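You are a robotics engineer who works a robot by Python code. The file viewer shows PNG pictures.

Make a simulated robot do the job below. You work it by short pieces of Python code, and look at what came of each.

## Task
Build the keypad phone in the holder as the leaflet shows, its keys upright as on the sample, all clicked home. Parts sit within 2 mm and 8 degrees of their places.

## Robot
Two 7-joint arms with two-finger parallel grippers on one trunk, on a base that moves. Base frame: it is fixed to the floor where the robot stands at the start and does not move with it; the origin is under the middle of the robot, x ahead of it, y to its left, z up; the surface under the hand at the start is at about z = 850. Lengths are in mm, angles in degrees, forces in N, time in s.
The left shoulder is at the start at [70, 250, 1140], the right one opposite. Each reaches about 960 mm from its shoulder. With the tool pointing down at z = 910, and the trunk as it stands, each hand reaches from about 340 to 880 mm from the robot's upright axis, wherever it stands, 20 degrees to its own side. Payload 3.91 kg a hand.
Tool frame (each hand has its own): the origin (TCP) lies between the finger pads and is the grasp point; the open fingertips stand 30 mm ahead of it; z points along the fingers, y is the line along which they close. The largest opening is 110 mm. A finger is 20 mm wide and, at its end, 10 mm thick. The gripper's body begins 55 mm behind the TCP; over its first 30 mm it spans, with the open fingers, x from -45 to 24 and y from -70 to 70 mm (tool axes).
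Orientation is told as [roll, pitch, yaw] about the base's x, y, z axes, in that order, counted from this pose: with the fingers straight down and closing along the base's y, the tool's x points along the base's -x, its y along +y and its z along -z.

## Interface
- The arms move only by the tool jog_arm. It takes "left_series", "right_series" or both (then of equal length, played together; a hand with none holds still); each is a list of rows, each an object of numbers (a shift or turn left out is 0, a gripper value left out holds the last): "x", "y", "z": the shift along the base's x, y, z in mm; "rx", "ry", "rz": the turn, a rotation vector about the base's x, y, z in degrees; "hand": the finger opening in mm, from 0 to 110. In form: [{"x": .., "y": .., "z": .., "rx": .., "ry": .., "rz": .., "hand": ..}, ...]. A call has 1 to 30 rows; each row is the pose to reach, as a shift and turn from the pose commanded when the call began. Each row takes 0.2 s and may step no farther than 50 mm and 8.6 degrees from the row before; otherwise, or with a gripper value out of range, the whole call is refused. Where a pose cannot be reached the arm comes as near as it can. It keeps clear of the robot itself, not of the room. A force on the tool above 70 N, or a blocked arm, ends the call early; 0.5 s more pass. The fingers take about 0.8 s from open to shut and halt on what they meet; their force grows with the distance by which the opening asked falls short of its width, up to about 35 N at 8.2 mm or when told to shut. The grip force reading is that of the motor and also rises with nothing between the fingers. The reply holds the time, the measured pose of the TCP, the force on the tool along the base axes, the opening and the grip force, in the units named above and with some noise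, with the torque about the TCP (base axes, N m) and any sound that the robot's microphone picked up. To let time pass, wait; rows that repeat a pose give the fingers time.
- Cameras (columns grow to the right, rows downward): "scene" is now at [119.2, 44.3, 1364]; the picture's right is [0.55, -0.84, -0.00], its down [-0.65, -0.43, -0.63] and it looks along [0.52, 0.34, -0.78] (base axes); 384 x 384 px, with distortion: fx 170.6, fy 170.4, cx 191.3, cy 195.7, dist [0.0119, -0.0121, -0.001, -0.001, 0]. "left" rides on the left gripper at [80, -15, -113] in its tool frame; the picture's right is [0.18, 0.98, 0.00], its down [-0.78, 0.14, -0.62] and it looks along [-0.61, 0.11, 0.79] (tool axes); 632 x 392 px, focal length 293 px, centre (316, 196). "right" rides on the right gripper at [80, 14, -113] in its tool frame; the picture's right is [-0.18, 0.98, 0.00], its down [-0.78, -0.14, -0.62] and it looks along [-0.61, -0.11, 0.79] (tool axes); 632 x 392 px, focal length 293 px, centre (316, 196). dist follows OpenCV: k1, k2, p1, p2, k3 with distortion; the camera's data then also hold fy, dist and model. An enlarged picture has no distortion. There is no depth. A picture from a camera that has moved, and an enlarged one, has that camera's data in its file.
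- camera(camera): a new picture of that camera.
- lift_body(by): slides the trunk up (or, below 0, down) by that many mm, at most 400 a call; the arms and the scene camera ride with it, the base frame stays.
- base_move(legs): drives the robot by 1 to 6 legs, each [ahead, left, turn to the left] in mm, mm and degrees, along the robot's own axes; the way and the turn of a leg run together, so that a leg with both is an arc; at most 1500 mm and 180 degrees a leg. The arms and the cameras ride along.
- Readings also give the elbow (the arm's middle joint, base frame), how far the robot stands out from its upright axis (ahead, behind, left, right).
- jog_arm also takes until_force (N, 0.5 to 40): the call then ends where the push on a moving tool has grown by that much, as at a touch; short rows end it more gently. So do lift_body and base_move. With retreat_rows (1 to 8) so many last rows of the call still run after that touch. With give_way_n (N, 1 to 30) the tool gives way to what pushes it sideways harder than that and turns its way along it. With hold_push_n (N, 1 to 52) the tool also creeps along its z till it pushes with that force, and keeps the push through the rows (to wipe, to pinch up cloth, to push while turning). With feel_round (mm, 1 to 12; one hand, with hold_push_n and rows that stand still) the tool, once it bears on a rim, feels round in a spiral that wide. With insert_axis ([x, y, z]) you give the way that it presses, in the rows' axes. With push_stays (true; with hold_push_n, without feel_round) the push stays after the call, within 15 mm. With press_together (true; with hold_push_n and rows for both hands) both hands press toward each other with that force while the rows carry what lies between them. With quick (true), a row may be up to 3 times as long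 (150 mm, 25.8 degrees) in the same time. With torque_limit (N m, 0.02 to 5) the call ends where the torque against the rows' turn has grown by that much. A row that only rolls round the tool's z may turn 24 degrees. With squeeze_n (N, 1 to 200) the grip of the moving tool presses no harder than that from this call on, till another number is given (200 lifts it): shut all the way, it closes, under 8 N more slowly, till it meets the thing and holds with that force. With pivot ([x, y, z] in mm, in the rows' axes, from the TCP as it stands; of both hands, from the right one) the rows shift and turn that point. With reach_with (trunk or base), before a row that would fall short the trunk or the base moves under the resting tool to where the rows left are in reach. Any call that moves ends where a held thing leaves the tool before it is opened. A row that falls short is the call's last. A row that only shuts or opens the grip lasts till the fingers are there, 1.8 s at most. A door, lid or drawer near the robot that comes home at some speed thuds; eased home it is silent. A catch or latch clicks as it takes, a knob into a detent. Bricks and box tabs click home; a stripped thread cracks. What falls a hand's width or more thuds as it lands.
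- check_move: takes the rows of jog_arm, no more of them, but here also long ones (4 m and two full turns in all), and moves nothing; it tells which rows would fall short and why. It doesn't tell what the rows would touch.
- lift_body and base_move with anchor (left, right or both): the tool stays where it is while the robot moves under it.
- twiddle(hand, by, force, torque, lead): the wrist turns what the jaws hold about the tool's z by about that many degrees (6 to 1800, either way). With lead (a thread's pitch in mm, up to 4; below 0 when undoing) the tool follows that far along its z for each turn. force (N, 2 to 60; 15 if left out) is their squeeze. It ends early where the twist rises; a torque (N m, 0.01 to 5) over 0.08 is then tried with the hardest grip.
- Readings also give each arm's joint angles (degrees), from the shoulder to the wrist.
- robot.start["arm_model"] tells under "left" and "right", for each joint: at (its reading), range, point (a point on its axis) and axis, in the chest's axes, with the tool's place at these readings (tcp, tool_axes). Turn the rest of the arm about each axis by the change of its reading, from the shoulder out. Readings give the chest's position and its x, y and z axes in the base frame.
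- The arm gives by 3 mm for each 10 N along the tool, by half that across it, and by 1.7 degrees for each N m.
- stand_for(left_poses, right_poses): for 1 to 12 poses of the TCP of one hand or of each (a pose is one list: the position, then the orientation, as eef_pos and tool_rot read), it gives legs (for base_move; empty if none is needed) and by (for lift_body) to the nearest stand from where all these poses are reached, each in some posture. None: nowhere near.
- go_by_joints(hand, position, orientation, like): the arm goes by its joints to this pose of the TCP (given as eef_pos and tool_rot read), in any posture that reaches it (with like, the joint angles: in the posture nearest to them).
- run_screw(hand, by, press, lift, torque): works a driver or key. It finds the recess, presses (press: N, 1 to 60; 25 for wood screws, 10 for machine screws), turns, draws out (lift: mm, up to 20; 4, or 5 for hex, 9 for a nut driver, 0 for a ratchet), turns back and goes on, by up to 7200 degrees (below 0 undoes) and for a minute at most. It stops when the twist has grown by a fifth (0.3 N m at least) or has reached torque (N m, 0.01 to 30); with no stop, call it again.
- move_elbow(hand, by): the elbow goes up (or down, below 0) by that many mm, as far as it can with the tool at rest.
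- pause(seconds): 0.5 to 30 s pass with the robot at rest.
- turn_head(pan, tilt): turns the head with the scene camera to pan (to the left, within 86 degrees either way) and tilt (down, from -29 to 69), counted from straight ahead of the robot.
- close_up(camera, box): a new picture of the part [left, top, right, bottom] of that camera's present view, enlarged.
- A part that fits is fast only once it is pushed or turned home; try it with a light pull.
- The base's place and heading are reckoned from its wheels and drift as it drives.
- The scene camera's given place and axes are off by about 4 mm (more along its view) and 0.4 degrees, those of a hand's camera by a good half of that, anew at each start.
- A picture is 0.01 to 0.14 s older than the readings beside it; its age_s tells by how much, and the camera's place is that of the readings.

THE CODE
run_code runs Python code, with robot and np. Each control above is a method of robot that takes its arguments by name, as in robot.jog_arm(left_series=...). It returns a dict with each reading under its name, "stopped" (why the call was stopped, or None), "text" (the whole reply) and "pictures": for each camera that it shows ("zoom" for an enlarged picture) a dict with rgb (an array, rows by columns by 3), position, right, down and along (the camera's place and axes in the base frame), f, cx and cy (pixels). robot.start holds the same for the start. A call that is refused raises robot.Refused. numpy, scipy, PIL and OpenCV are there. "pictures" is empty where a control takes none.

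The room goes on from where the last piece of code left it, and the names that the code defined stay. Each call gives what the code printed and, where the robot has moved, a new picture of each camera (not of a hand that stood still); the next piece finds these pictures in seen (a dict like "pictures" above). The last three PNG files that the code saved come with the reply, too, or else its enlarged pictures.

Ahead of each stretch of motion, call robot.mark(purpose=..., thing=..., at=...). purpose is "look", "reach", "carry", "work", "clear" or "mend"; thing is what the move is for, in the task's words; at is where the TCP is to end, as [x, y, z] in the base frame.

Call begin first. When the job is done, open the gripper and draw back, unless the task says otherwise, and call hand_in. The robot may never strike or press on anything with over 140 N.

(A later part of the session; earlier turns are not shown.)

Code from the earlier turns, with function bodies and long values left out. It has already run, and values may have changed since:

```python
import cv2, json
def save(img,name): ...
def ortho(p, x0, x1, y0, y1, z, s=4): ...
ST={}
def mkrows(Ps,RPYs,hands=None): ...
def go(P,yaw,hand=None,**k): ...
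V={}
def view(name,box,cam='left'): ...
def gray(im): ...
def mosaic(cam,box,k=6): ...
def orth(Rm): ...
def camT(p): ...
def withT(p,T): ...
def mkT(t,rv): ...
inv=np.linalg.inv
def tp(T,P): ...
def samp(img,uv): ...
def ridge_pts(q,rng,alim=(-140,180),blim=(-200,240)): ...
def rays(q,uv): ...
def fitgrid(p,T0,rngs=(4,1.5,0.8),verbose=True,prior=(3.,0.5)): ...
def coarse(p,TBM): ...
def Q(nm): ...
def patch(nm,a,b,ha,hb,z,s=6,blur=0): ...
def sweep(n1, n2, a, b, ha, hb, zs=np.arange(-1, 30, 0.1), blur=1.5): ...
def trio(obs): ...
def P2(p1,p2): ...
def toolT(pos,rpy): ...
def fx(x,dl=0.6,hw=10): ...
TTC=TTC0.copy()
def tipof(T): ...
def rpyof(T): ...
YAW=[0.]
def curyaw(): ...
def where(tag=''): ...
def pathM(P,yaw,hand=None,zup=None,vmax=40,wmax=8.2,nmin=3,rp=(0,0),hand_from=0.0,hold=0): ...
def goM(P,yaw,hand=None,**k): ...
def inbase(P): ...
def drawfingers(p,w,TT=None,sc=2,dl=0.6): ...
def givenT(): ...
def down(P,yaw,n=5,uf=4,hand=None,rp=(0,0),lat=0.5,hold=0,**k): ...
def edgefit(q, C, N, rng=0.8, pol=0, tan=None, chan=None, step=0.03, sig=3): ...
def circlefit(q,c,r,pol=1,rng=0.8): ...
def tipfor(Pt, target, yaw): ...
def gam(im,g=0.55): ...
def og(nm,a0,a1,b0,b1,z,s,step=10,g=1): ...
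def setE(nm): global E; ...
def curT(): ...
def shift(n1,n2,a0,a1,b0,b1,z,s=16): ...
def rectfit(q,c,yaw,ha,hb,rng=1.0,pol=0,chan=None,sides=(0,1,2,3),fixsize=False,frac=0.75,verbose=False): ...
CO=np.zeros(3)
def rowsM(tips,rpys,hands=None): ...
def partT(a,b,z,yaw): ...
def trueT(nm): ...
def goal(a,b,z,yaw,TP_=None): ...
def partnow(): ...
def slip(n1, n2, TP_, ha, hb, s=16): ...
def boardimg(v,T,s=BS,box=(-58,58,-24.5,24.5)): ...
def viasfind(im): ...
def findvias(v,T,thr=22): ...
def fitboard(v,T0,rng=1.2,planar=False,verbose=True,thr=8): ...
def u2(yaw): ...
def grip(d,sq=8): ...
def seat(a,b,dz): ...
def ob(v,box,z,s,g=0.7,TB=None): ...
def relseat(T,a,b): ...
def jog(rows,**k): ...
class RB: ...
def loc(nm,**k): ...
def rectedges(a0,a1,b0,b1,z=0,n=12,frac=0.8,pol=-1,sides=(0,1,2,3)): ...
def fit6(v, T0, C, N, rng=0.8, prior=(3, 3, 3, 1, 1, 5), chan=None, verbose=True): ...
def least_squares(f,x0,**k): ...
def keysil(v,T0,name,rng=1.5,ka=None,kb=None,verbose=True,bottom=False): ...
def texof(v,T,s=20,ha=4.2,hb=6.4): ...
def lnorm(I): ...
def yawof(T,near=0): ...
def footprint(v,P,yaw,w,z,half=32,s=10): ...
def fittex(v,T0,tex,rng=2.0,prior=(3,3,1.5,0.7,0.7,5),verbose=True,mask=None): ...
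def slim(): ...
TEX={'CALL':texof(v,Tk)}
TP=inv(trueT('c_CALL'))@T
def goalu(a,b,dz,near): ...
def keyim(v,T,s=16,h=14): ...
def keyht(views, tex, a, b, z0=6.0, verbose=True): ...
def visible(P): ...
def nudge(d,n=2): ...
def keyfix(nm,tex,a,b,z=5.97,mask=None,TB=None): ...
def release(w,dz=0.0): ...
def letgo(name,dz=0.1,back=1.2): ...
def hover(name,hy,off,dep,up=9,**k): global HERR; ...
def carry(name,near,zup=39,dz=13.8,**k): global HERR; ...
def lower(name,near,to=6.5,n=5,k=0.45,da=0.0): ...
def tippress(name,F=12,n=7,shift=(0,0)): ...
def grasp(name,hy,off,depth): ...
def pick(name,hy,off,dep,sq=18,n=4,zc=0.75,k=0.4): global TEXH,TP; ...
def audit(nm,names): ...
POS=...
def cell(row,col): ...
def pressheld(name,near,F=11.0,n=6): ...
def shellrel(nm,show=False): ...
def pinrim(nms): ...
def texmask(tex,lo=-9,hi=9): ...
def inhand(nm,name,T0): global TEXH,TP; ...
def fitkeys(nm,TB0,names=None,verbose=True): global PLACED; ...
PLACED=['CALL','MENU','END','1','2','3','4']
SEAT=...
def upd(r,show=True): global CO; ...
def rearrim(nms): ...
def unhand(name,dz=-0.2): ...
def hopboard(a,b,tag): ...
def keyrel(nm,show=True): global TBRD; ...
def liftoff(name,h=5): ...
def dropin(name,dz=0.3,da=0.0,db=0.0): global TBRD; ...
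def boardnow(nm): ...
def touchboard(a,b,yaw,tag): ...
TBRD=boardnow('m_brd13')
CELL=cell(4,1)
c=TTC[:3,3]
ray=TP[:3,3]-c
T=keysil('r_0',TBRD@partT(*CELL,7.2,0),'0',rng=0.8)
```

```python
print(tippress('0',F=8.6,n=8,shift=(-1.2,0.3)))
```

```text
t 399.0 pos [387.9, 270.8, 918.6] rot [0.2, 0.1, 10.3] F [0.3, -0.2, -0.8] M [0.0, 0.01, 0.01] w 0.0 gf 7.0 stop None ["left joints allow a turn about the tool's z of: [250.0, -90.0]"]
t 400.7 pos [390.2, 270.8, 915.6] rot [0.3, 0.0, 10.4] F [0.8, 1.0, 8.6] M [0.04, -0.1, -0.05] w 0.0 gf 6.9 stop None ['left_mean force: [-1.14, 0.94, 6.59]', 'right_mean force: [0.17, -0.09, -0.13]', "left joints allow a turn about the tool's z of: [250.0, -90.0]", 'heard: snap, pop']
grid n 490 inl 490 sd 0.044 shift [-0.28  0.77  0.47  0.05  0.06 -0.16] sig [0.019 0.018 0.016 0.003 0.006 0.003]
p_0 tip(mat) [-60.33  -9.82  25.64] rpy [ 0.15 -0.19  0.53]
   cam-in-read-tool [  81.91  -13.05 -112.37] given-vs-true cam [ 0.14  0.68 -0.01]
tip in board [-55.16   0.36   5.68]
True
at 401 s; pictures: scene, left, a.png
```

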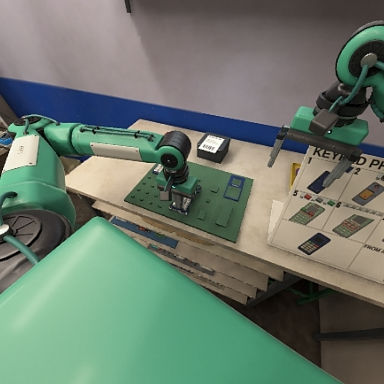

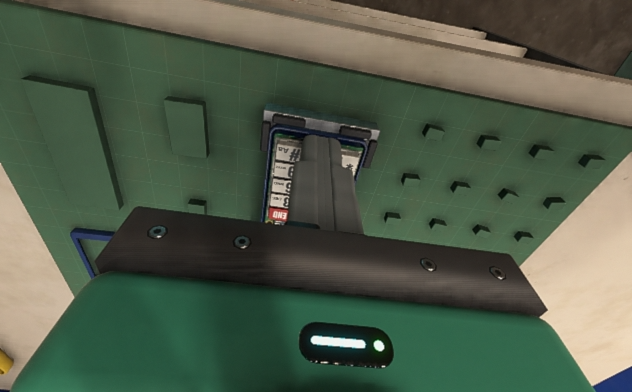

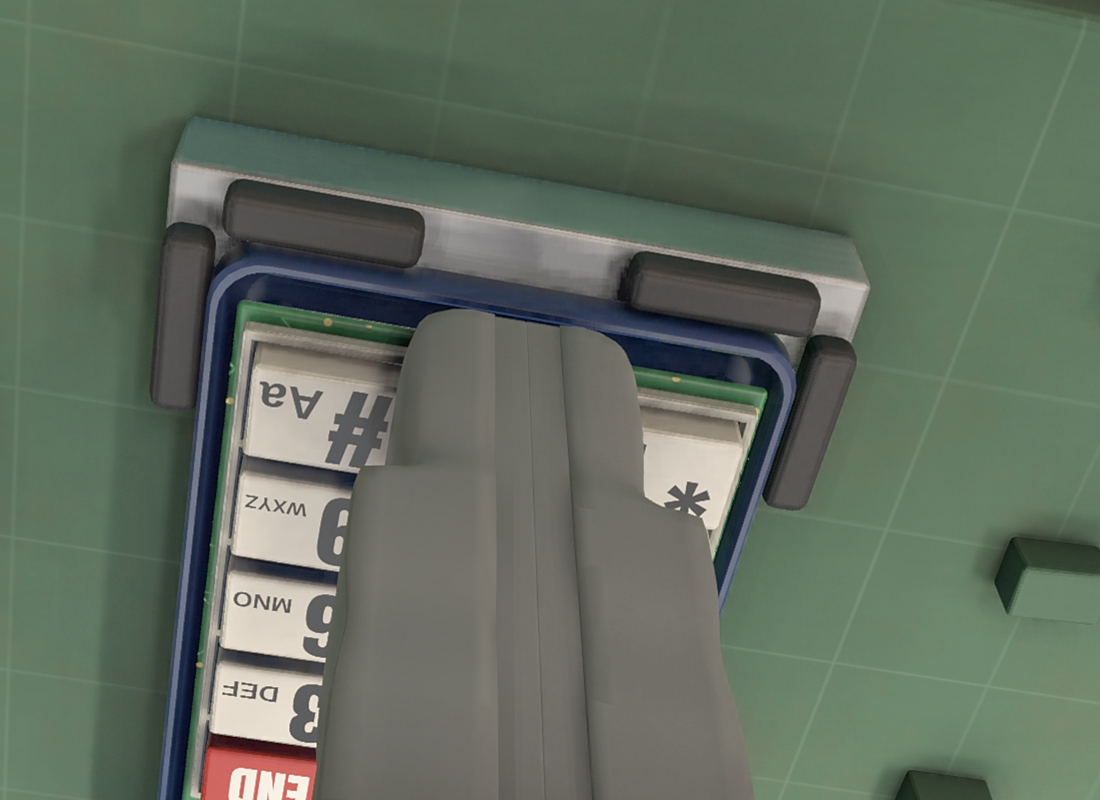

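```python
PLACED.append('0'); SEAT['0']=(0.03,0,0.3)
r=liftoff('0',6); assert 'pop' not in r['text']
G=tp(TBRD,[27.5,0,0])
robot.mark(purpose='mend',thing='board',at=inbase(G))
goM(G+[0,0,9],0.1,hand=44.5,zup=33,nmin=7,hand_from=0.2,hold=1)
loc('m_brd14'); HERR=tipof(curT())-(G+[0,0,9])
TBm=fitboard(V['m_brd14'],TBRD,planar=False); TBRD=boardnow('m_brd14')
print('tip in board',tp(inv(TBRD),tipof(curT())).round(2))
for n in POS:
    print('%5s'%n,end=' '); keyfix('m_brd14',TEX[n],*cell(*POS[n]),TB=TBRD)
save(ob('m_brd14',(-68,45,-34,34),6,11),'a')
save(gam(V['m_brd14']['rgb'][0:1400,700:2500],0.7)[::-1,::-1],'b')
```

```text
t 401.5 pos [388.4, 270.5, 921.5] rot [0.2, 0.1, 10.3] F [-0.5, -0.2, 0.1] M [0.03, -0.04, 0.01] w 0.0 gf 6.6 stop None ["left joints allow a turn about the tool's z of: [250.0, -90.0]"]
t 403.3 pos [473.6, 285.4, 919.8] rot [0.3, 0.1, 9.8] F [-0.4, 0.6, 0.5] M [-0.04, 0.01, -0.03] w 44.2 gf 0.0 stop None ["left joints allow a turn about the tool's z of: [240.0, -100.0]"]
  est tip(mat) [24.27 -9.72 30.13] rpy [ 0.15 -0.1  -0.07]
grid n 537 inl 536 sd 0.045 shift [ 0.33  0.26 -1.01  0.01 -0.04  0.05] sig [0.019 0.018 0.014 0.004 0.006 0.002]
m_brd14 tip(mat) [24.69 -9.35 29.18] rpy [ 0.17 -0.14 -0.01]
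   cam-in-read-tool [  81.79  -14.14 -112.43] given-vs-true cam [-0.04 -0.6   0.92]
board n 27 px 0.06 pose [ -4.98 -10.08  19.86] [0.07 0.01 0.03]
keys ['CALL', 'MENU', 'END', '1', '2', '3', '4', '6', '5'] pose [ -5.03 -10.09  19.96] yaw 0.02 res 0.04
tip in board [29.72  0.72  9.22]
 CALL m_brd14 da 0.05 db 0.02 yaw 0.47 cc 0.994
 MENU m_brd14 da -0.00 db 0.10 yaw 0.38 cc 0.994
  END m_brd14 da -0.01 db -0.03 yaw -0.12 cc 0.996
    1 m_brd14 da 0.01 db -0.02 yaw 0.05 cc 0.992
    2 m_brd14 da -0.01 db -0.04 yaw -0.31 cc 0.993
    3 m_brd14 da -0.01 db -0.06 yaw -0.30 cc 0.993
    4 m_brd14 da 0.05 db -0.03 yaw -0.15 cc 0.992
    5 m_brd14 da 0.04 db -0.00 yaw -0.09 cc 0.992
    6 m_brd14 da 0.03 db -0.01 yaw 0.13 cc 0.989
    7 m_brd14 da 0.06 db 0.02 yaw 0.13 cc 0.982
    8 m_brd14 da 0.17 db -0.02 yaw 1.07 cc 0.596
    9 m_brd14 da 0.25 db -0.03 yaw 0.53 cc 0.446
    * code78:8: RuntimeWarning: invalid value encountered in divide
  I=np.nan_to_num(I).astype(np.float32); I=np.log(I+8); I=I-cv2.GaussianBlur(I,(0,0),12); return I/I.std()
m_brd14 da nan db nan yaw nan cc nan
    0 m_brd14 da nan db nan yaw nan cc nan
    # m_brd14 da nan db nan yaw nan cc nan
at 403 s; pictures: scene, left, a.png, b.png
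```

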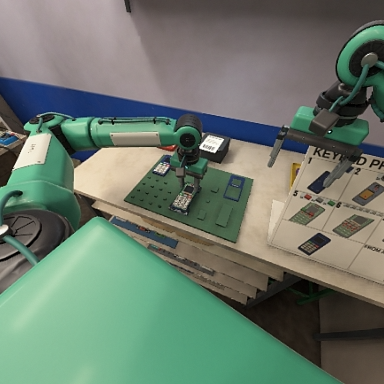

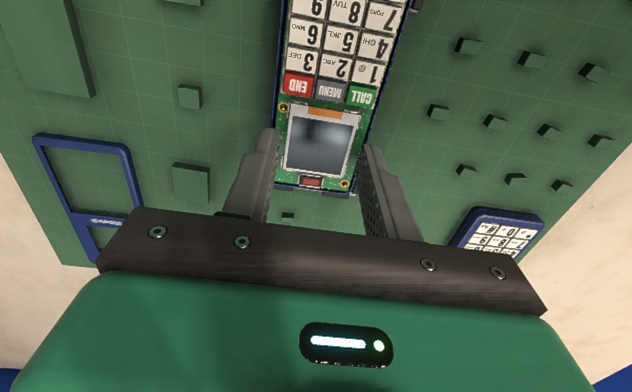

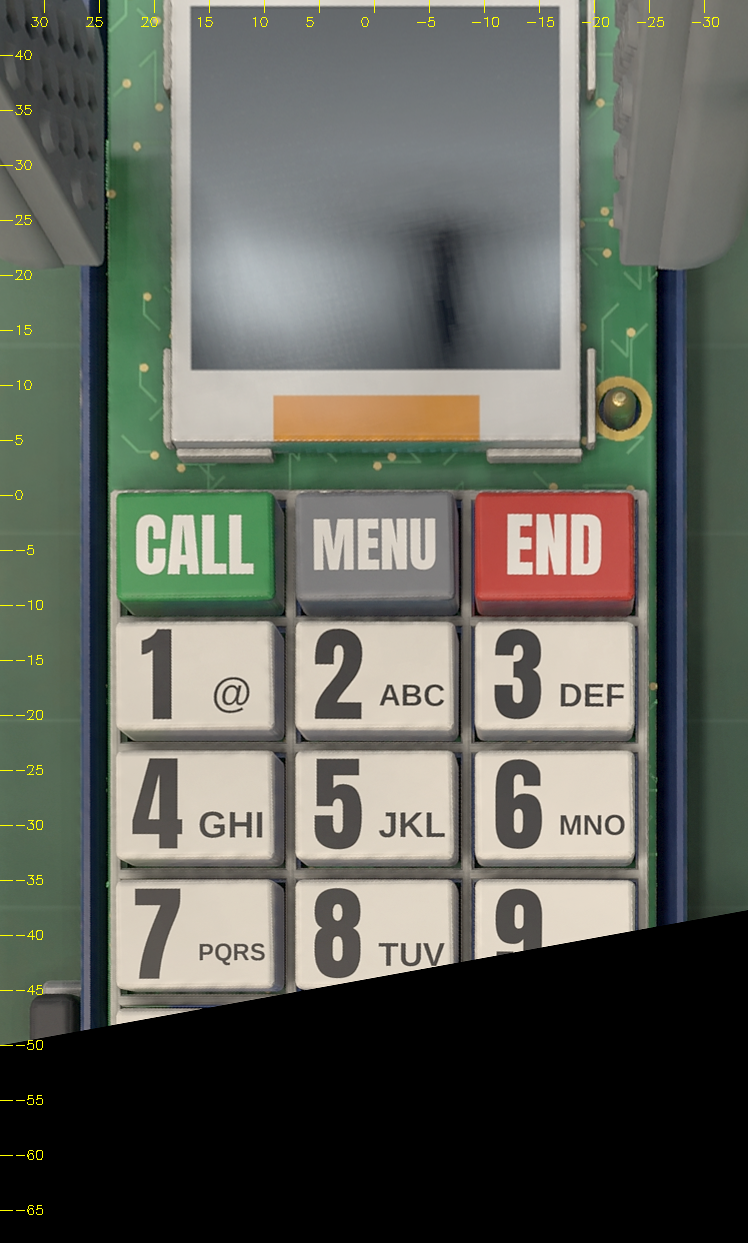

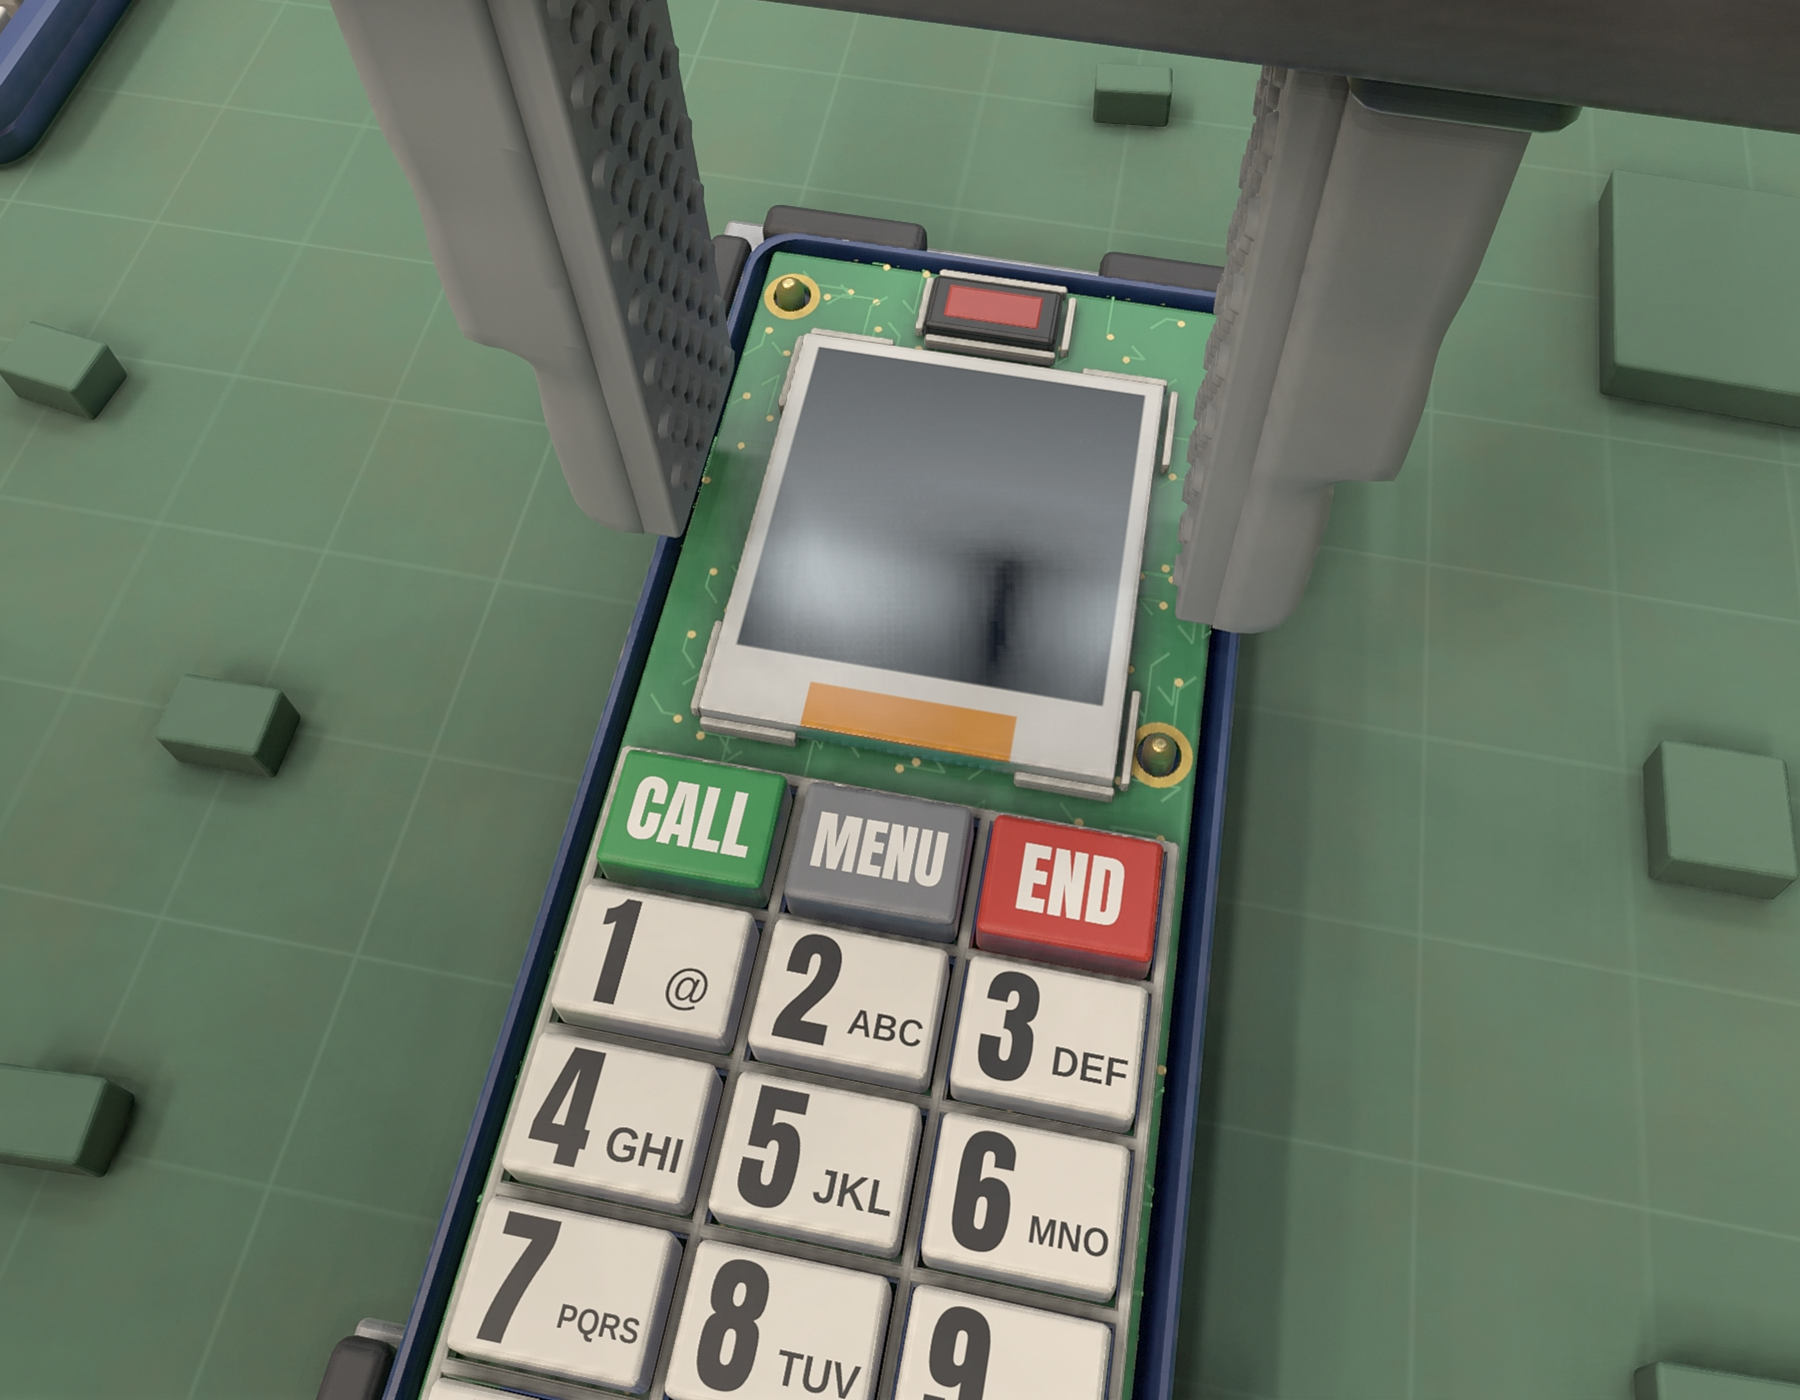

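```python
print(TBRD.round(2), tp(inv(TBRD),tipof(curT())), HERR, ST['left_grip_width'], CO)
G=tp(TBRD,[27.5,0,0])
im=footprint('m_brd14',G,0,44.2,G[2],half=45,s=8)
save(im,'fp.png') if 'save' in globals() else None
```

```text
[[  1.    -0.     0.    -5.03]
 [  0.     1.     0.   -10.09]
 [ -0.    -0.     1.    19.96]
 [  0.     0.     0.     1.  ]] [29.71620612  0.72137917  9.22475145] [2.36305701 0.68452095 0.22413942] 44.2 [0. 0. 0.]
at 403 s; pictures: fp.png.png
```

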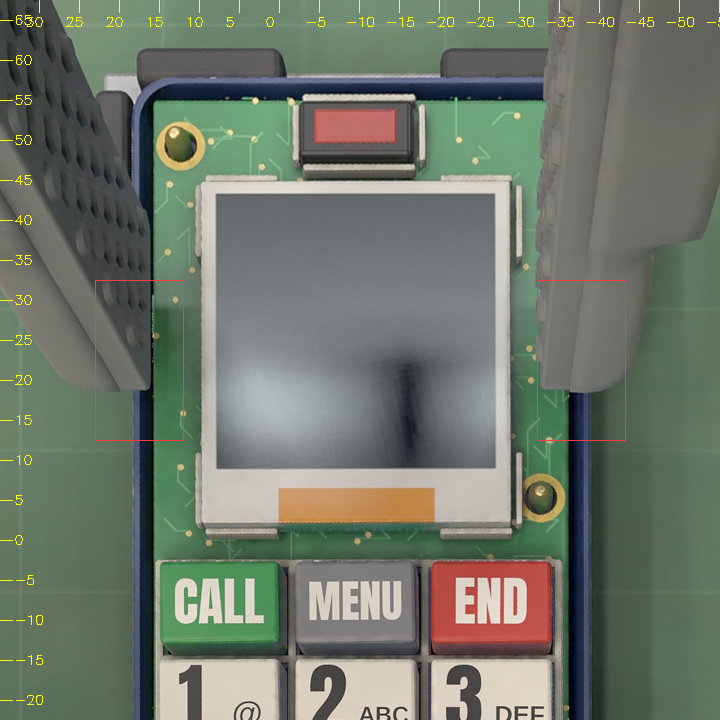

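```python
G=tp(TBRD,[27.5,0,0])
robot.mark(purpose='mend',thing='board',at=inbase(G))
r=down(G+[0,0,-1.5],0,n=5,uf=3.0,lat=.3,hold=1)
print(r['text'][:900])
loc('m_brd15'); print('tip in board',tp(inv(TBRD),tipof(curT())).round(2))
```

```text
t 405.0 pos [470.3, 284.6, 910.1] rot [0.3, 0.0, 9.8] F [0.2, 1.0, 0.1] M [-0.05, 0.02, 0.02] w 44.2 gf 0.2 stop stopped in row 6 (left hand): the force on the tool changed by as much as was asked; the commanded pose now lies on the row's line, as far along as the tool got ["left joints allow a turn about the tool's z of: [240.0, -100.0]", 'heard: snap', "stopped in row 6 (left hand): the force on the tool changed by as much as was asked; the commanded pose now lies on the row's line, as far along as the tool got"]
  est tip(mat) [21.39 -9.6  19.47] rpy [ 0.17 -0.24 -0.01]
t: 405.0
left_eef_pos: [470.3, 284.6, 910.1]
left_tool_rot: [0.3, 0.0, 9.8]
left_ft_force: [0.2, 1.0, 0.1]
left_moment: [-0.05, 0.02, 0.02]
left_grip_width: 44.2
left_finger_force: 0.2
left_joint angles: [77.8, 62.5, -80.0, 123.9, 84.6, -92.6, 70.6]
left_elbow: [269.5, 598.9, 1089.4]
right_eef_pos: [500.2, 3.8, 1108.0]
right_tool_rot: [-0.1, 0.1, 0.0]
right_ft_force: [1.0, -0.4, 0.2]
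right_moment: [-0.01, -0.02, -0.01]
right_grip_width: 110.0
right_finger_force: 0.0
right_joint angles: [93.8, 15.5, -68.4, 100.4, -82.0, 111.6, -92.9]
right_elbow: [458.1, -339.4, 1160.5]
left joints allow a turn about the tool's z of: [240.0, -100.0]
trunk travel left (down, up): [-563.0, 377.0]
robot x, y, heading: [2.9, -0.7, 0.0]
stands out: [546.0, 290.0, 671.0, 409.0]
chest position: [4.3, 1.2, 1128.2]
chest axes: [[1.0, 0.0, -0.0037], [0.0, 1.0, -0.0012], [0.0037, 0.0012, 1.0]]
head pan, tilt: [32.9,
grid n 478 inl 477 sd 0.044 shift [ 0.82 -0.06  0.52 -0.06  0.05  0.04] sig [0.019 0.017 0.014 0.004 0.006 0.002]
m_brd15 tip(mat) [22.08 -9.74 19.9 ] rpy [ 0.11 -0.19  0.02]
   cam-in-read-tool [  80.29  -13.04 -112.97] given-vs-true cam [0.63 0.59 0.96]
tip in board [27.11  0.33 -0.05]
at 405 s; pictures: scene, left, 5019_zoom.png, 5020_zoom.png, 5021_zoom.png
```

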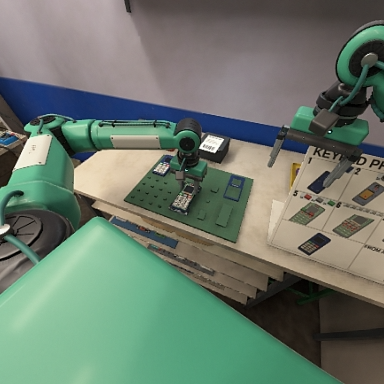

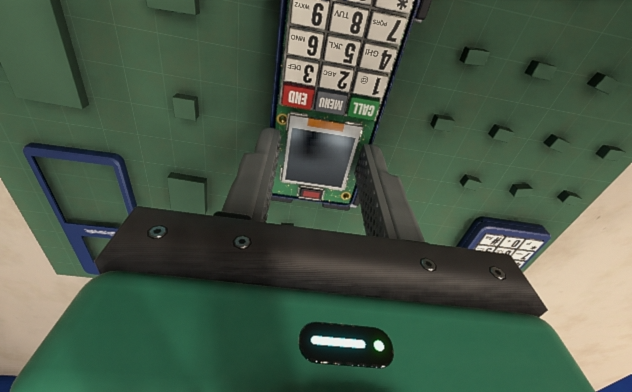

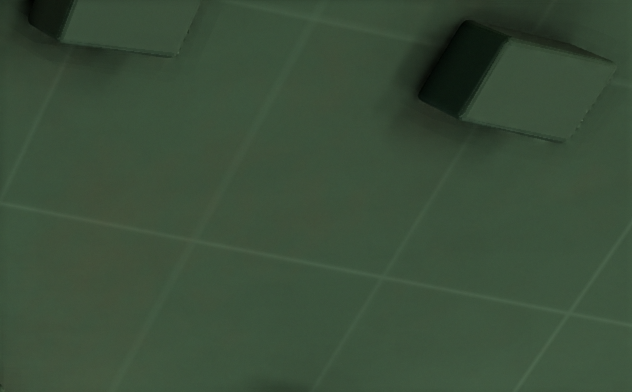

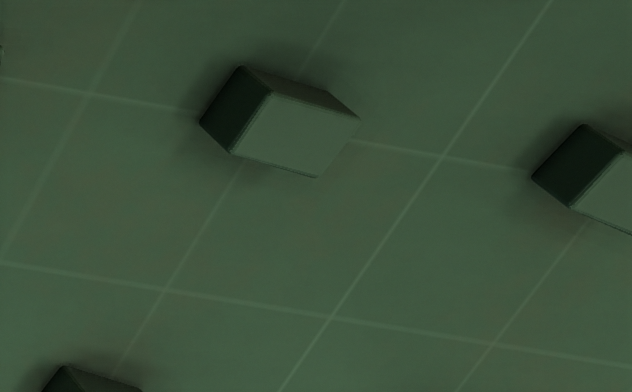

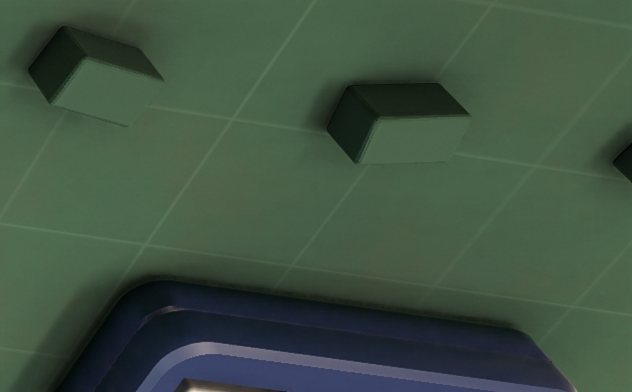

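```python
ims=[]
for nm in ['h_brd','m_brd14','m_brd15','r0']:
    try: ims.append(og(nm,40,200,-205,-115,6.1,5,10,0.7))
    except Exception as e: print(nm,e)
save(np.hstack(ims),'cov')
m=view('cov0',(0,110,200,300)); m['T']=V['m_brd15']['T']
save(np.hstack([og('cov0',40,200,-205,-115,6.1,6,10,0.6)]),'cov0')
save(og('v0',20,220,40,160,24,6,10,0.7),'samp')
```

```text
at 405 s; pictures: cov.png, cov0.png, samp.png
```

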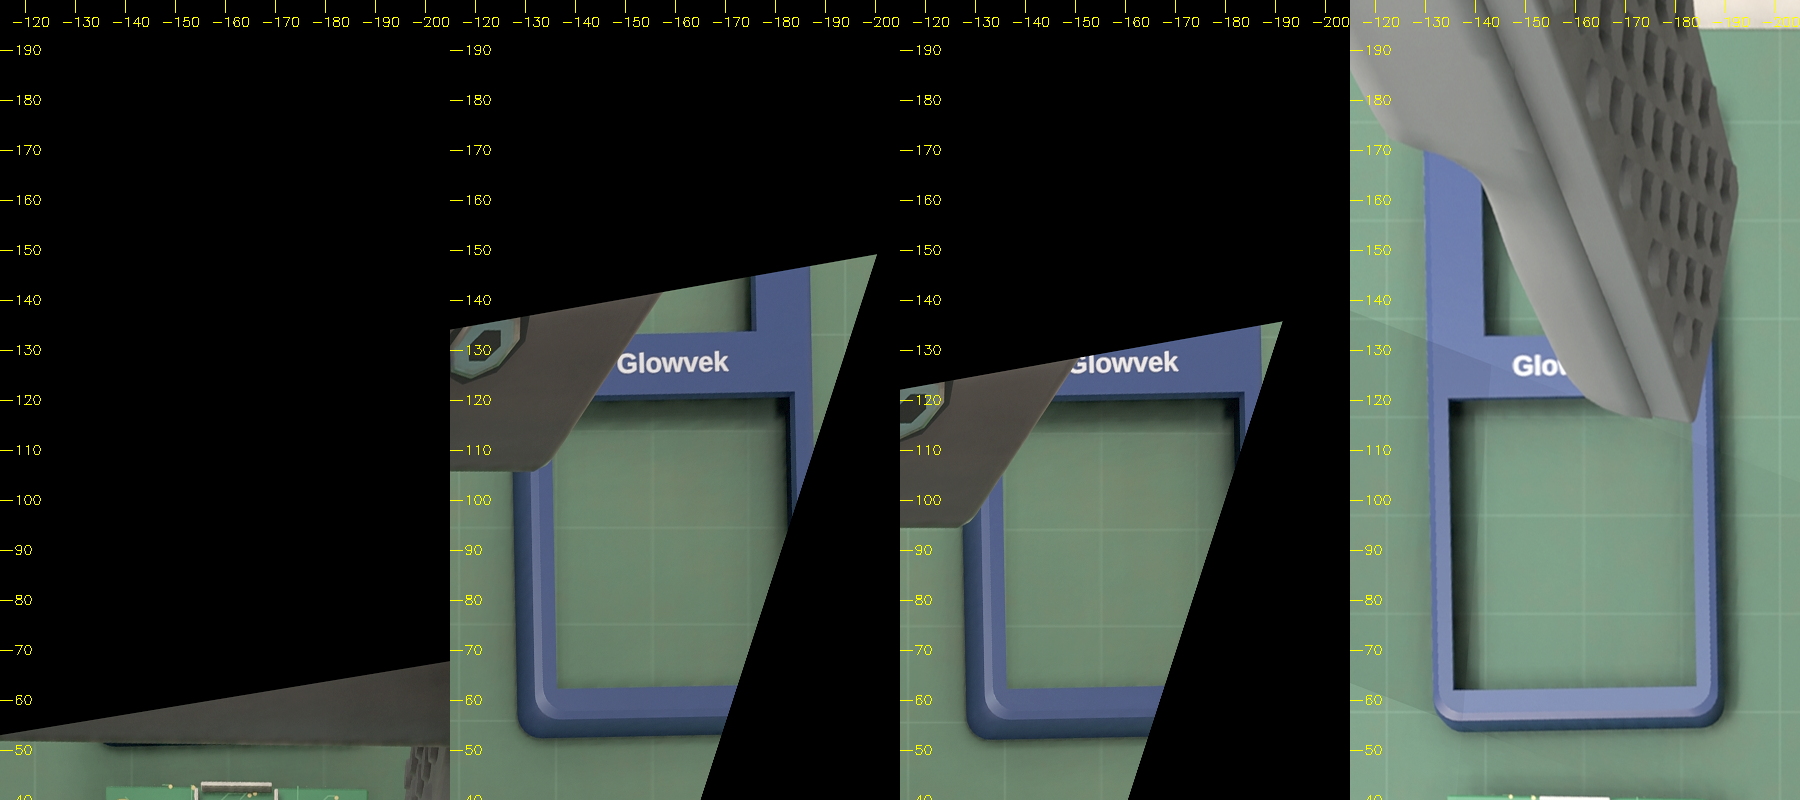

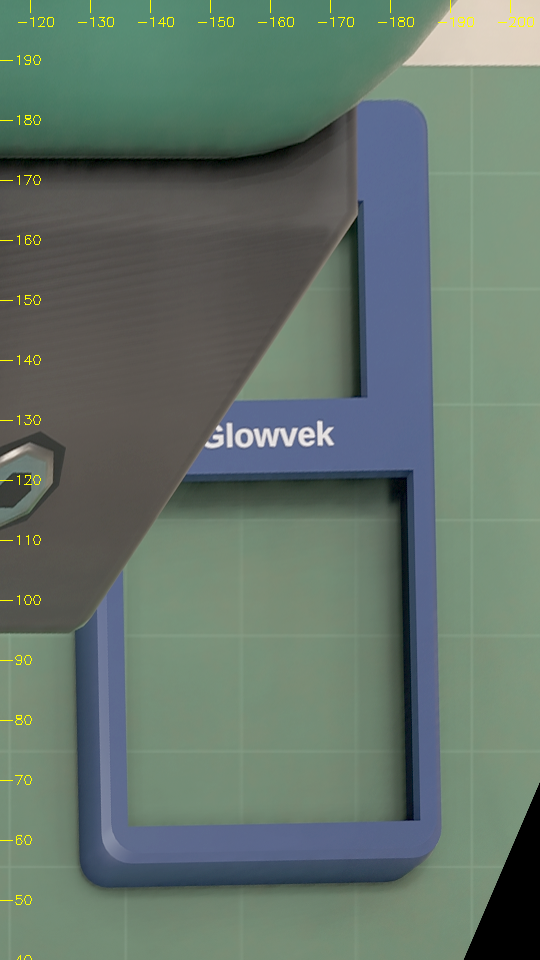

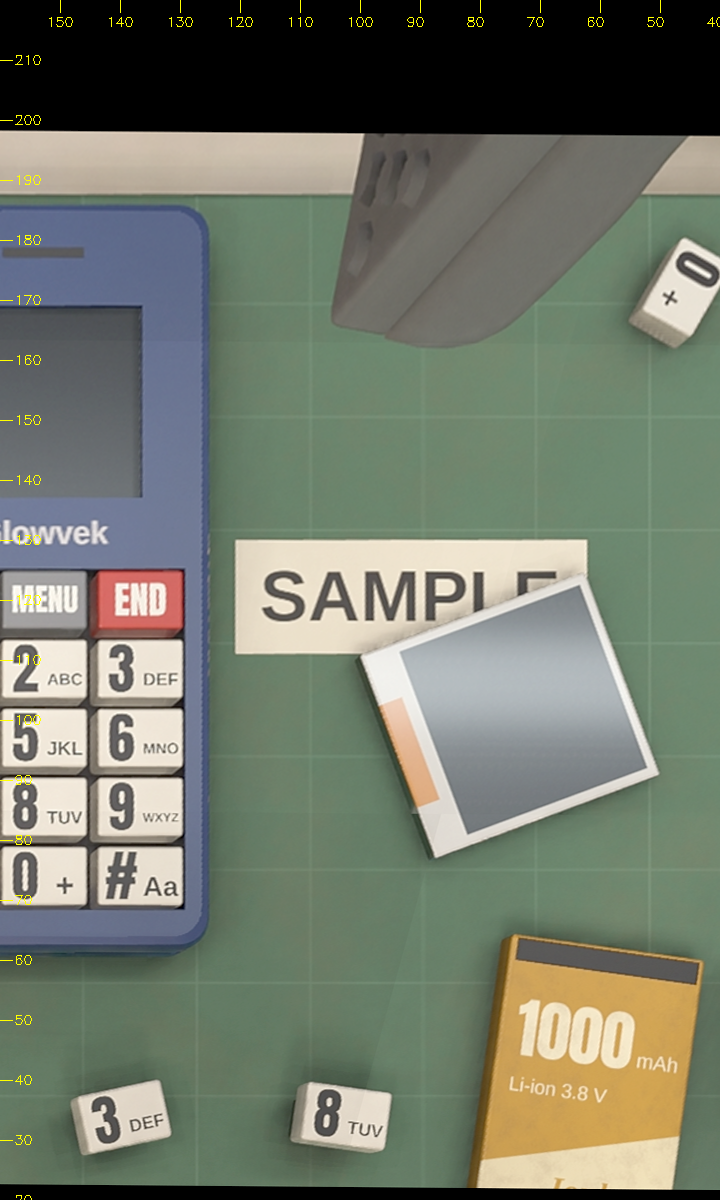

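```python
PC=np.array([120.0,-159.2,16.0])
rows=pathM(PC,0.9,hand=72,zup=42,nmin=10,hand_from=0.35,hold=1)
print(len(rows)); 
for r_ in rows: print({k:round(v,1) for k,v in r_.items()})
print(robot.check_move(left_series=rows)['text'][:600])
```

```text
12
{'x': -0.0, 'y': 0.0, 'z': 3.5, 'rx': -0.0, 'ry': -0.0, 'rz': -0.0}
{'x': 0.2, 'y': -0.2, 'z': 11.0, 'rx': -0.0, 'ry': 0.0, 'rz': 0.0}
{'x': 4.0, 'y': -4.3, 'z': 18.6, 'rx': -0.0, 'ry': 0.0, 'rz': 0.0}
{'x': 16.0, 'y': -17.1, 'z': 22.1, 'rx': -0.0, 'ry': 0.0, 'rz': 0.1, 'hand': 72.0}
{'x': 37.0, 'y': -39.6, 'z': 22.1, 'rx': -0.0, 'ry': 0.1, 'rz': 0.3, 'hand': 72.0}
{'x': 63.8, 'y': -68.2, 'z': 22.1, 'rx': -0.1, 'ry': 0.1, 'rz': 0.5, 'hand': 72.0}
{'x': 89.8, 'y': -96.1, 'z': 22.1, 'rx': -0.1, 'ry': 0.1, 'rz': 0.6, 'hand': 72.0}
{'x': 109.1, 'y': -116.8, 'z': 18.0, 'rx': -0.1, 'ry': 0.2, 'rz': 0.8, 'hand': 72.0}
{'x': 119.3, 'y': -127.7, 'z': 9.1, 'rx': -0.1, 'ry': 0.2, 'rz': 0.9, 'hand': 72.0}
{'x': 122.0, 'y': -130.5, 'z': 0.2, 'rx': -0.1, 'ry': 0.2, 'rz': 0.9, 'hand': 72.0}
{'x': 122.0, 'y': -130.5, 'z': -3.9, 'rx': -0.1, 'ry': 0.2, 'rz': 0.9, 'hand': 72.0}
{'x': 122.0, 'y': -130.5, 'z': -3.9, 'rx': -0.1, 'ry': 0.2, 'rz': 0.9, 'hand': 72.0}
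every row is in reach
at 405 s; pictures: scene
```

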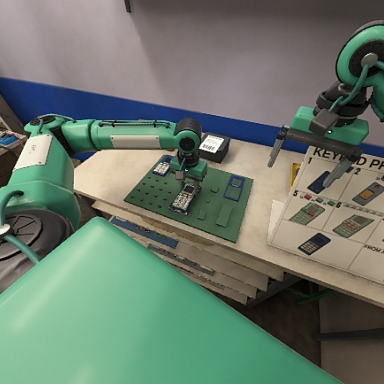

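```python
robot.mark(purpose='reach',thing='front cover',at=inbase([120,-159.2,1.5]))
r=upd(robot.jog_arm(left_series=rows)); YAW[0]=0.9; where('  est')
loc('h_cov',box=(130,0,632,235))
save(np.hstack([og('h_cov',40,200,-205,-115,6.1,6,10,0.7)]),'cov')
```

```text
t 407.4 pos [593.0, 151.6, 904.5] rot [0.3, 0.4, 10.5] F [0.5, -0.3, 0.3] M [-0.03, -0.01, -0.02] w 72.3 gf 0.1 stop None ["left joints allow a turn about the tool's z of: [240.0, -100.0]"]
  est tip(mat) [ 120.22 -161.67   15.14] rpy [0.11 0.21 0.72]
grid n 424 inl 424 sd 0.040 shift [ 0.32  1.35  0.92  0.02 -0.03 -0.14] sig [0.022 0.014 0.018 0.004 0.007 0.003]
h_cov tip(mat) [ 120.66 -160.46   16.1 ] rpy [0.13 0.18 0.58]
   cam-in-read-tool [  80.85  -11.52 -114.3 ] given-vs-true cam [-0.45  0.71  0.5 ]
at 407 s; pictures: scene, left, cov.png
```

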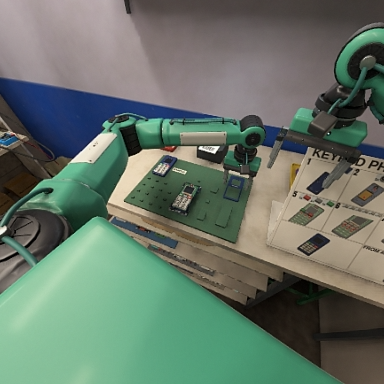

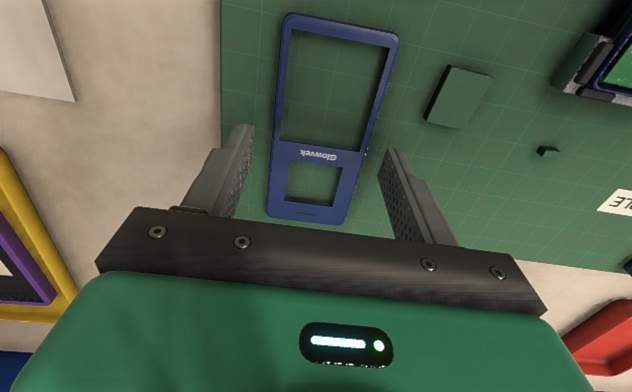

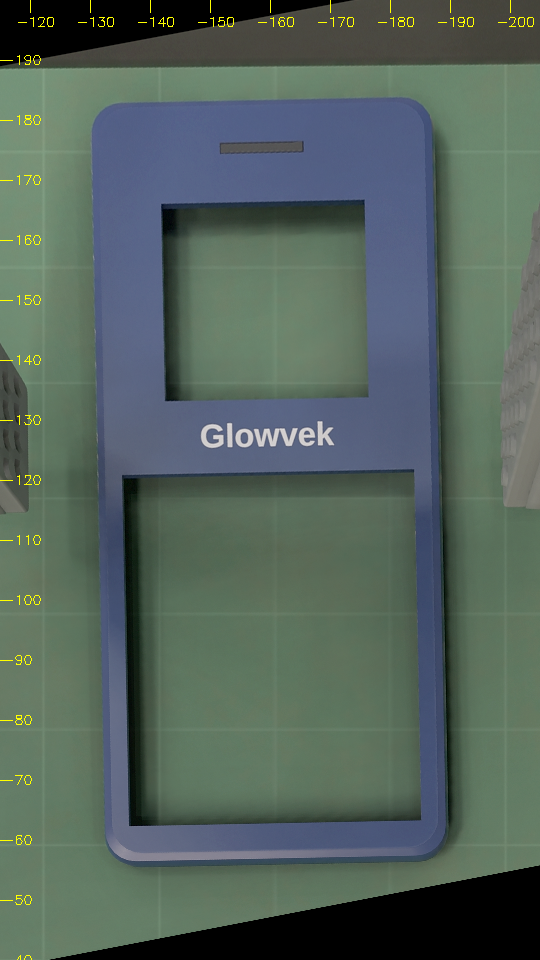

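```python
def patch(nm,z): return ortho(Q(nm),123,132,-173,-150,z,10).astype(np.float32).mean(2)
for z in [5.6,6.0,6.4,6.8,7.2]:
    A=patch('h_cov',z); B=patch('cov0',z)
    (dx,dy),resp=cv2.phaseCorrelate(A-A.mean(),B-B.mean(),cv2.createHanningWindow(A.shape[::-1],cv2.CV_32F))
    print(z,round(dx/10,2),round(dy/10,2),round(resp,2))
```

```text
5.6 0.47 -0.31 1.11
6.0 0.06 -0.05 1.12
6.4 -0.31 0.2 0.94
6.8 -0.68 0.42 1.07
7.2 -1.06 0.67 0.97
at 407 s; pictures: none, as the robot has not moved
```

```python
ZC=6.06
ims=[og('h_cov',50,72,-144,-126,ZC,24,2,0.6),og('h_cov',50,72,-194,-176,ZC,24,2,0.6),og('h_cov',114,136,-146,-128,ZC,24,2,0.6),og('h_cov',114,136,-192,-174,ZC,24,2,0.6)]
save(np.hstack(ims),'cov')
print('keywin',rectfit(Q('h_cov'),[92,-160,ZC],1,29.3,24.3,rng=0.8,pol=1,chan=(-0.3,-0.7,1),verbose=True))
print('keywin',rectfit(Q('h_cov'),[92,-160,ZC],1,29.3,24.3,rng=0.8,pol=1,chan=(0,0,1),verbose=True))
print('scrwin',rectfit(Q('h_cov'),[149.8,-159.1,ZC],1,16.4,17,rng=0.8,pol=1,chan=(0,0,1),verbose=True))
```

```text
[(0, np.float64(-0.01), np.float32(55.0)), (1, np.float64(-0.01), np.float32(76.0)), (2, np.float64(0.01), np.float32(127.0)), (3, np.float64(0.01), np.float32(121.0))]
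keywin (array([  91.879, -160.2  ,    1.147,   28.999,   24.366]), 0.014)
[(0, np.float64(0.0), np.float32(192.0)), (1, np.float64(0.01), np.float32(214.0)), (2, np.float64(0.0), np.float32(249.0)), (3, np.float64(-0.01), np.float32(91.0))]
keywin (array([  92.144, -160.169,    1.149,   29.271,   24.353]), 0.008)
[(0, np.float64(0.0), np.float32(194.0)), (1, np.float64(-0.01), np.float32(241.0)), (2, np.float64(0.01), np.float32(122.0)), (3, np.float64(-0.01), np.float32(119.0))]
scrwin (array([ 150.012, -159.048,    1.131,   16.465,   16.971]), 0.013)
at 407 s; pictures: cov.png
```

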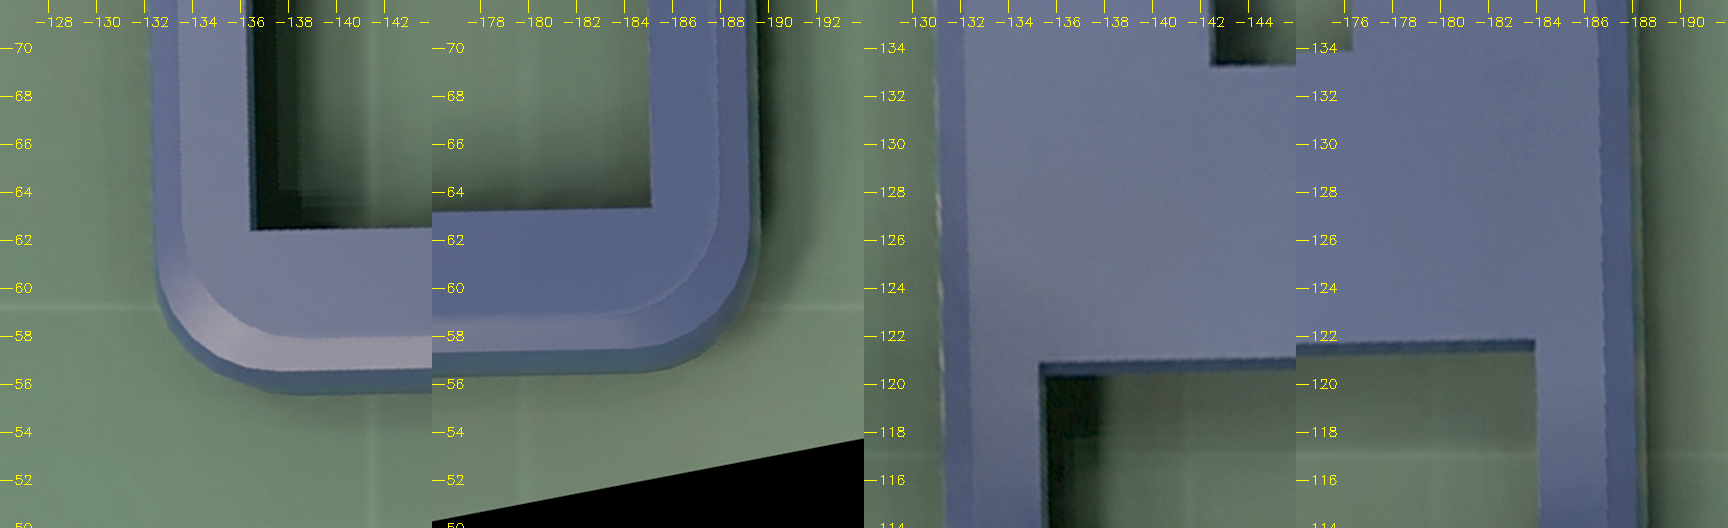

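```python
print({n:np.round(cell(*POS[n]),2) for n in POS})
c5=np.array(cell(*POS['5']),float)
KW=np.array([92.144,-160.169]); yc=1.14
oc=KW-(u2(yc)*c5[0]+u2(yc+90)*c5[1])
TC0=mkT([oc[0],oc[1],ZC],[0,0,yc]); print(TC0.round(3), HERR)
print('scr in cover',tp(inv(TC0),[150.012,-159.048,ZC]))
G=np.array([oc[0],oc[1],1.8])
r=down(G+0.3*HERR*[1,1,0],yc+0.1,n=4,uf=0,lat=.6,hold=1,hand=66)
loc('g_cov',box=(130,0,632,235))
save(og('g_cov',40,200,-205,-115,ZC,6,10,0.7),'cov')
```

```text
{'CALL': array([-4.45, 16.38]), 'MENU': array([-4.45,  0.  ]), 'END': array([ -4.45, -16.38]), '1': array([-16.27,  16.38]), '2': array([-16.27,   0.  ]), '3': array([-16.27, -16.38]), '4': array([-28.09,  16.38]), '5': array([-28.09,   0.  ]), '6': array([-28.09, -16.38]), '7': array([-39.91,  16.38]), '8': array([-39.91,   0.  ]), '9': array([-39.91, -16.38]), '*': array([-51.73,  16.38]), '0': array([-51.73,   0.  ]), '#': array([-51.73, -16.38])}
Traceback (most recent call last):
  File "code204", line 4, in <module>
    oc=KW-(u2(yc)*c5[0]+u2(yc+90)*c5[1])
       ~~^^~~~~~~~~~~~~~~~~~~~~~~~~~~~~~
ValueError: operands could not be broadcast together with shapes (2,) (3,)
at 407 s; pictures: none, as the robot has not moved
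```

```python
c5=np.array(cell(*POS['5']),float)
oc=KW-(u2(yc)[:2]*c5[0]+u2(yc+90)[:2]*c5[1])
TC0=mkT([oc[0],oc[1],ZC],[0,0,yc]); print(TC0.round(3), HERR)
print('scr in cover',tp(inv(TC0),[150.012,-159.048,ZC]))
save(ob('m_brd15',(-62,10,-32,32),6.0,16),'keys')
```

```text
[[ 1.00000e+00 -2.00000e-02  0.00000e+00  1.20228e+02]
 [ 2.00000e-02  1.00000e+00  0.00000e+00 -1.59610e+02]
 [ 0.00000e+00  0.00000e+00  1.00000e+00  6.06000e+00]
 [ 0.00000e+00  0.00000e+00  0.00000e+00  1.00000e+00]] [2.36305701 0.68452095 0.22413942]
scr in cover [29.78884875 -0.03053125  0.        ]
at 407 s; pictures: keys.png
```

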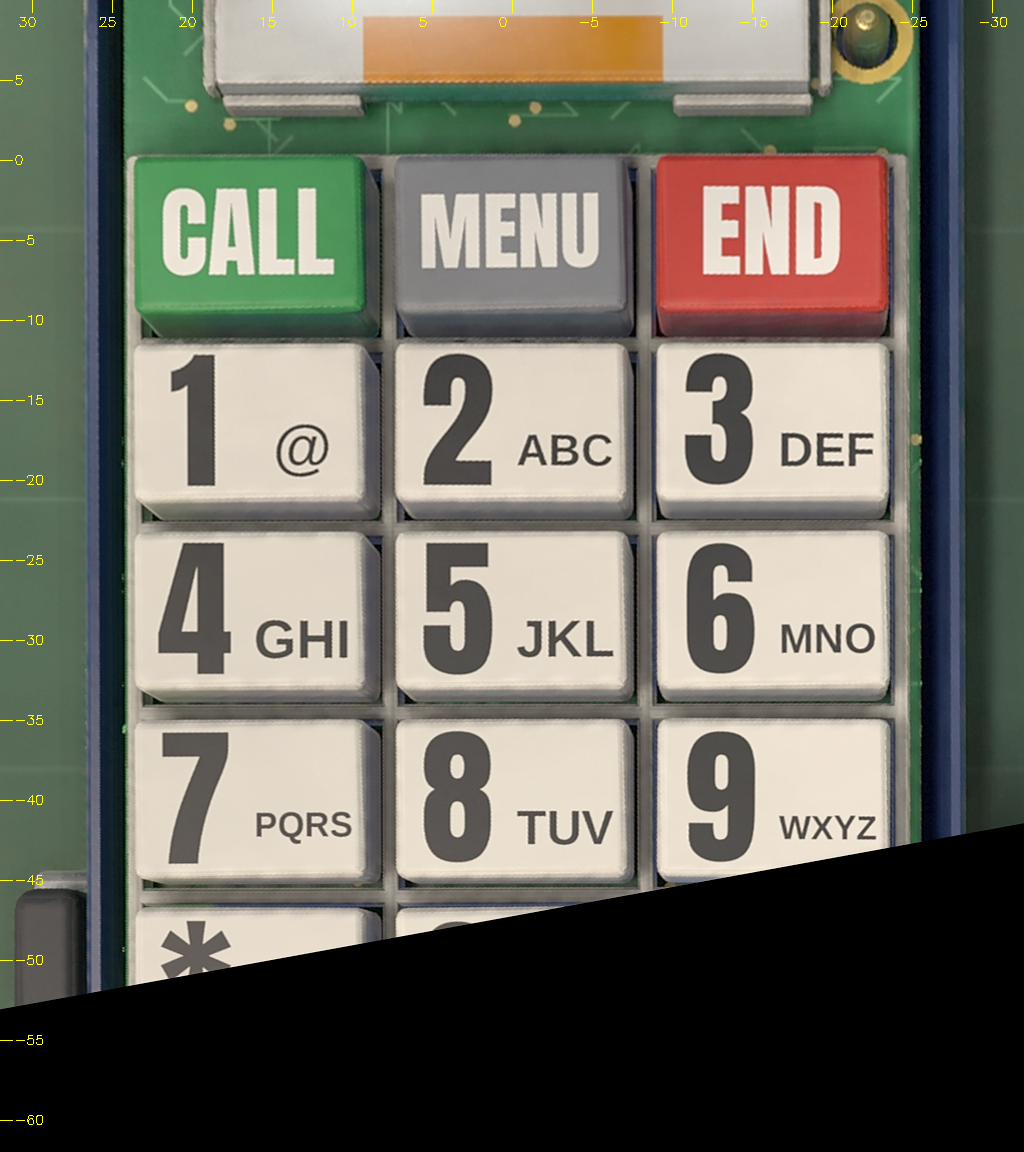

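```python
HERR=tipof(trueT('h_cov'))-PC; print(HERR)
G=np.array([oc[0],oc[1],1.8])
r=down(G+0.3*HERR*[1,1,0],yc+0.1,n=4,uf=0,lat=.6,hold=1,hand=66)
loc('g_cov',box=(130,0,632,235))
save(og('g_cov',40,200,-205,-115,ZC,6,10,0.7),'cov')
```

```text
[ 0.66329612 -1.26415147  0.10159627]
t 408.5 pos [592.6, 154.0, 891.8] rot [0.0, -0.1, 11.4] F [0.3, -0.6, -0.5] M [0.02, -0.05, 0.03] w 66.0 gf 0.0 stop None ["left joints allow a turn about the tool's z of: [240.0, -100.0]"]
  est tip(mat) [ 120.99 -158.22    3.39] rpy [-0.18 -0.32  1.49]
grid n 351 inl 351 sd 0.043 shift [-0.94 -1.   -1.38 -0.01 -0.01  0.08] sig [0.026 0.017 0.022 0.005 0.009 0.004]
g_cov tip(mat) [ 120.05 -159.15    2.03] rpy [-0.19 -0.32  1.56]
   cam-in-read-tool [  80.68  -12.05 -112.74] given-vs-true cam [0.57 1.24 0.3 ]
at 409 s; pictures: scene, left, cov.png
```

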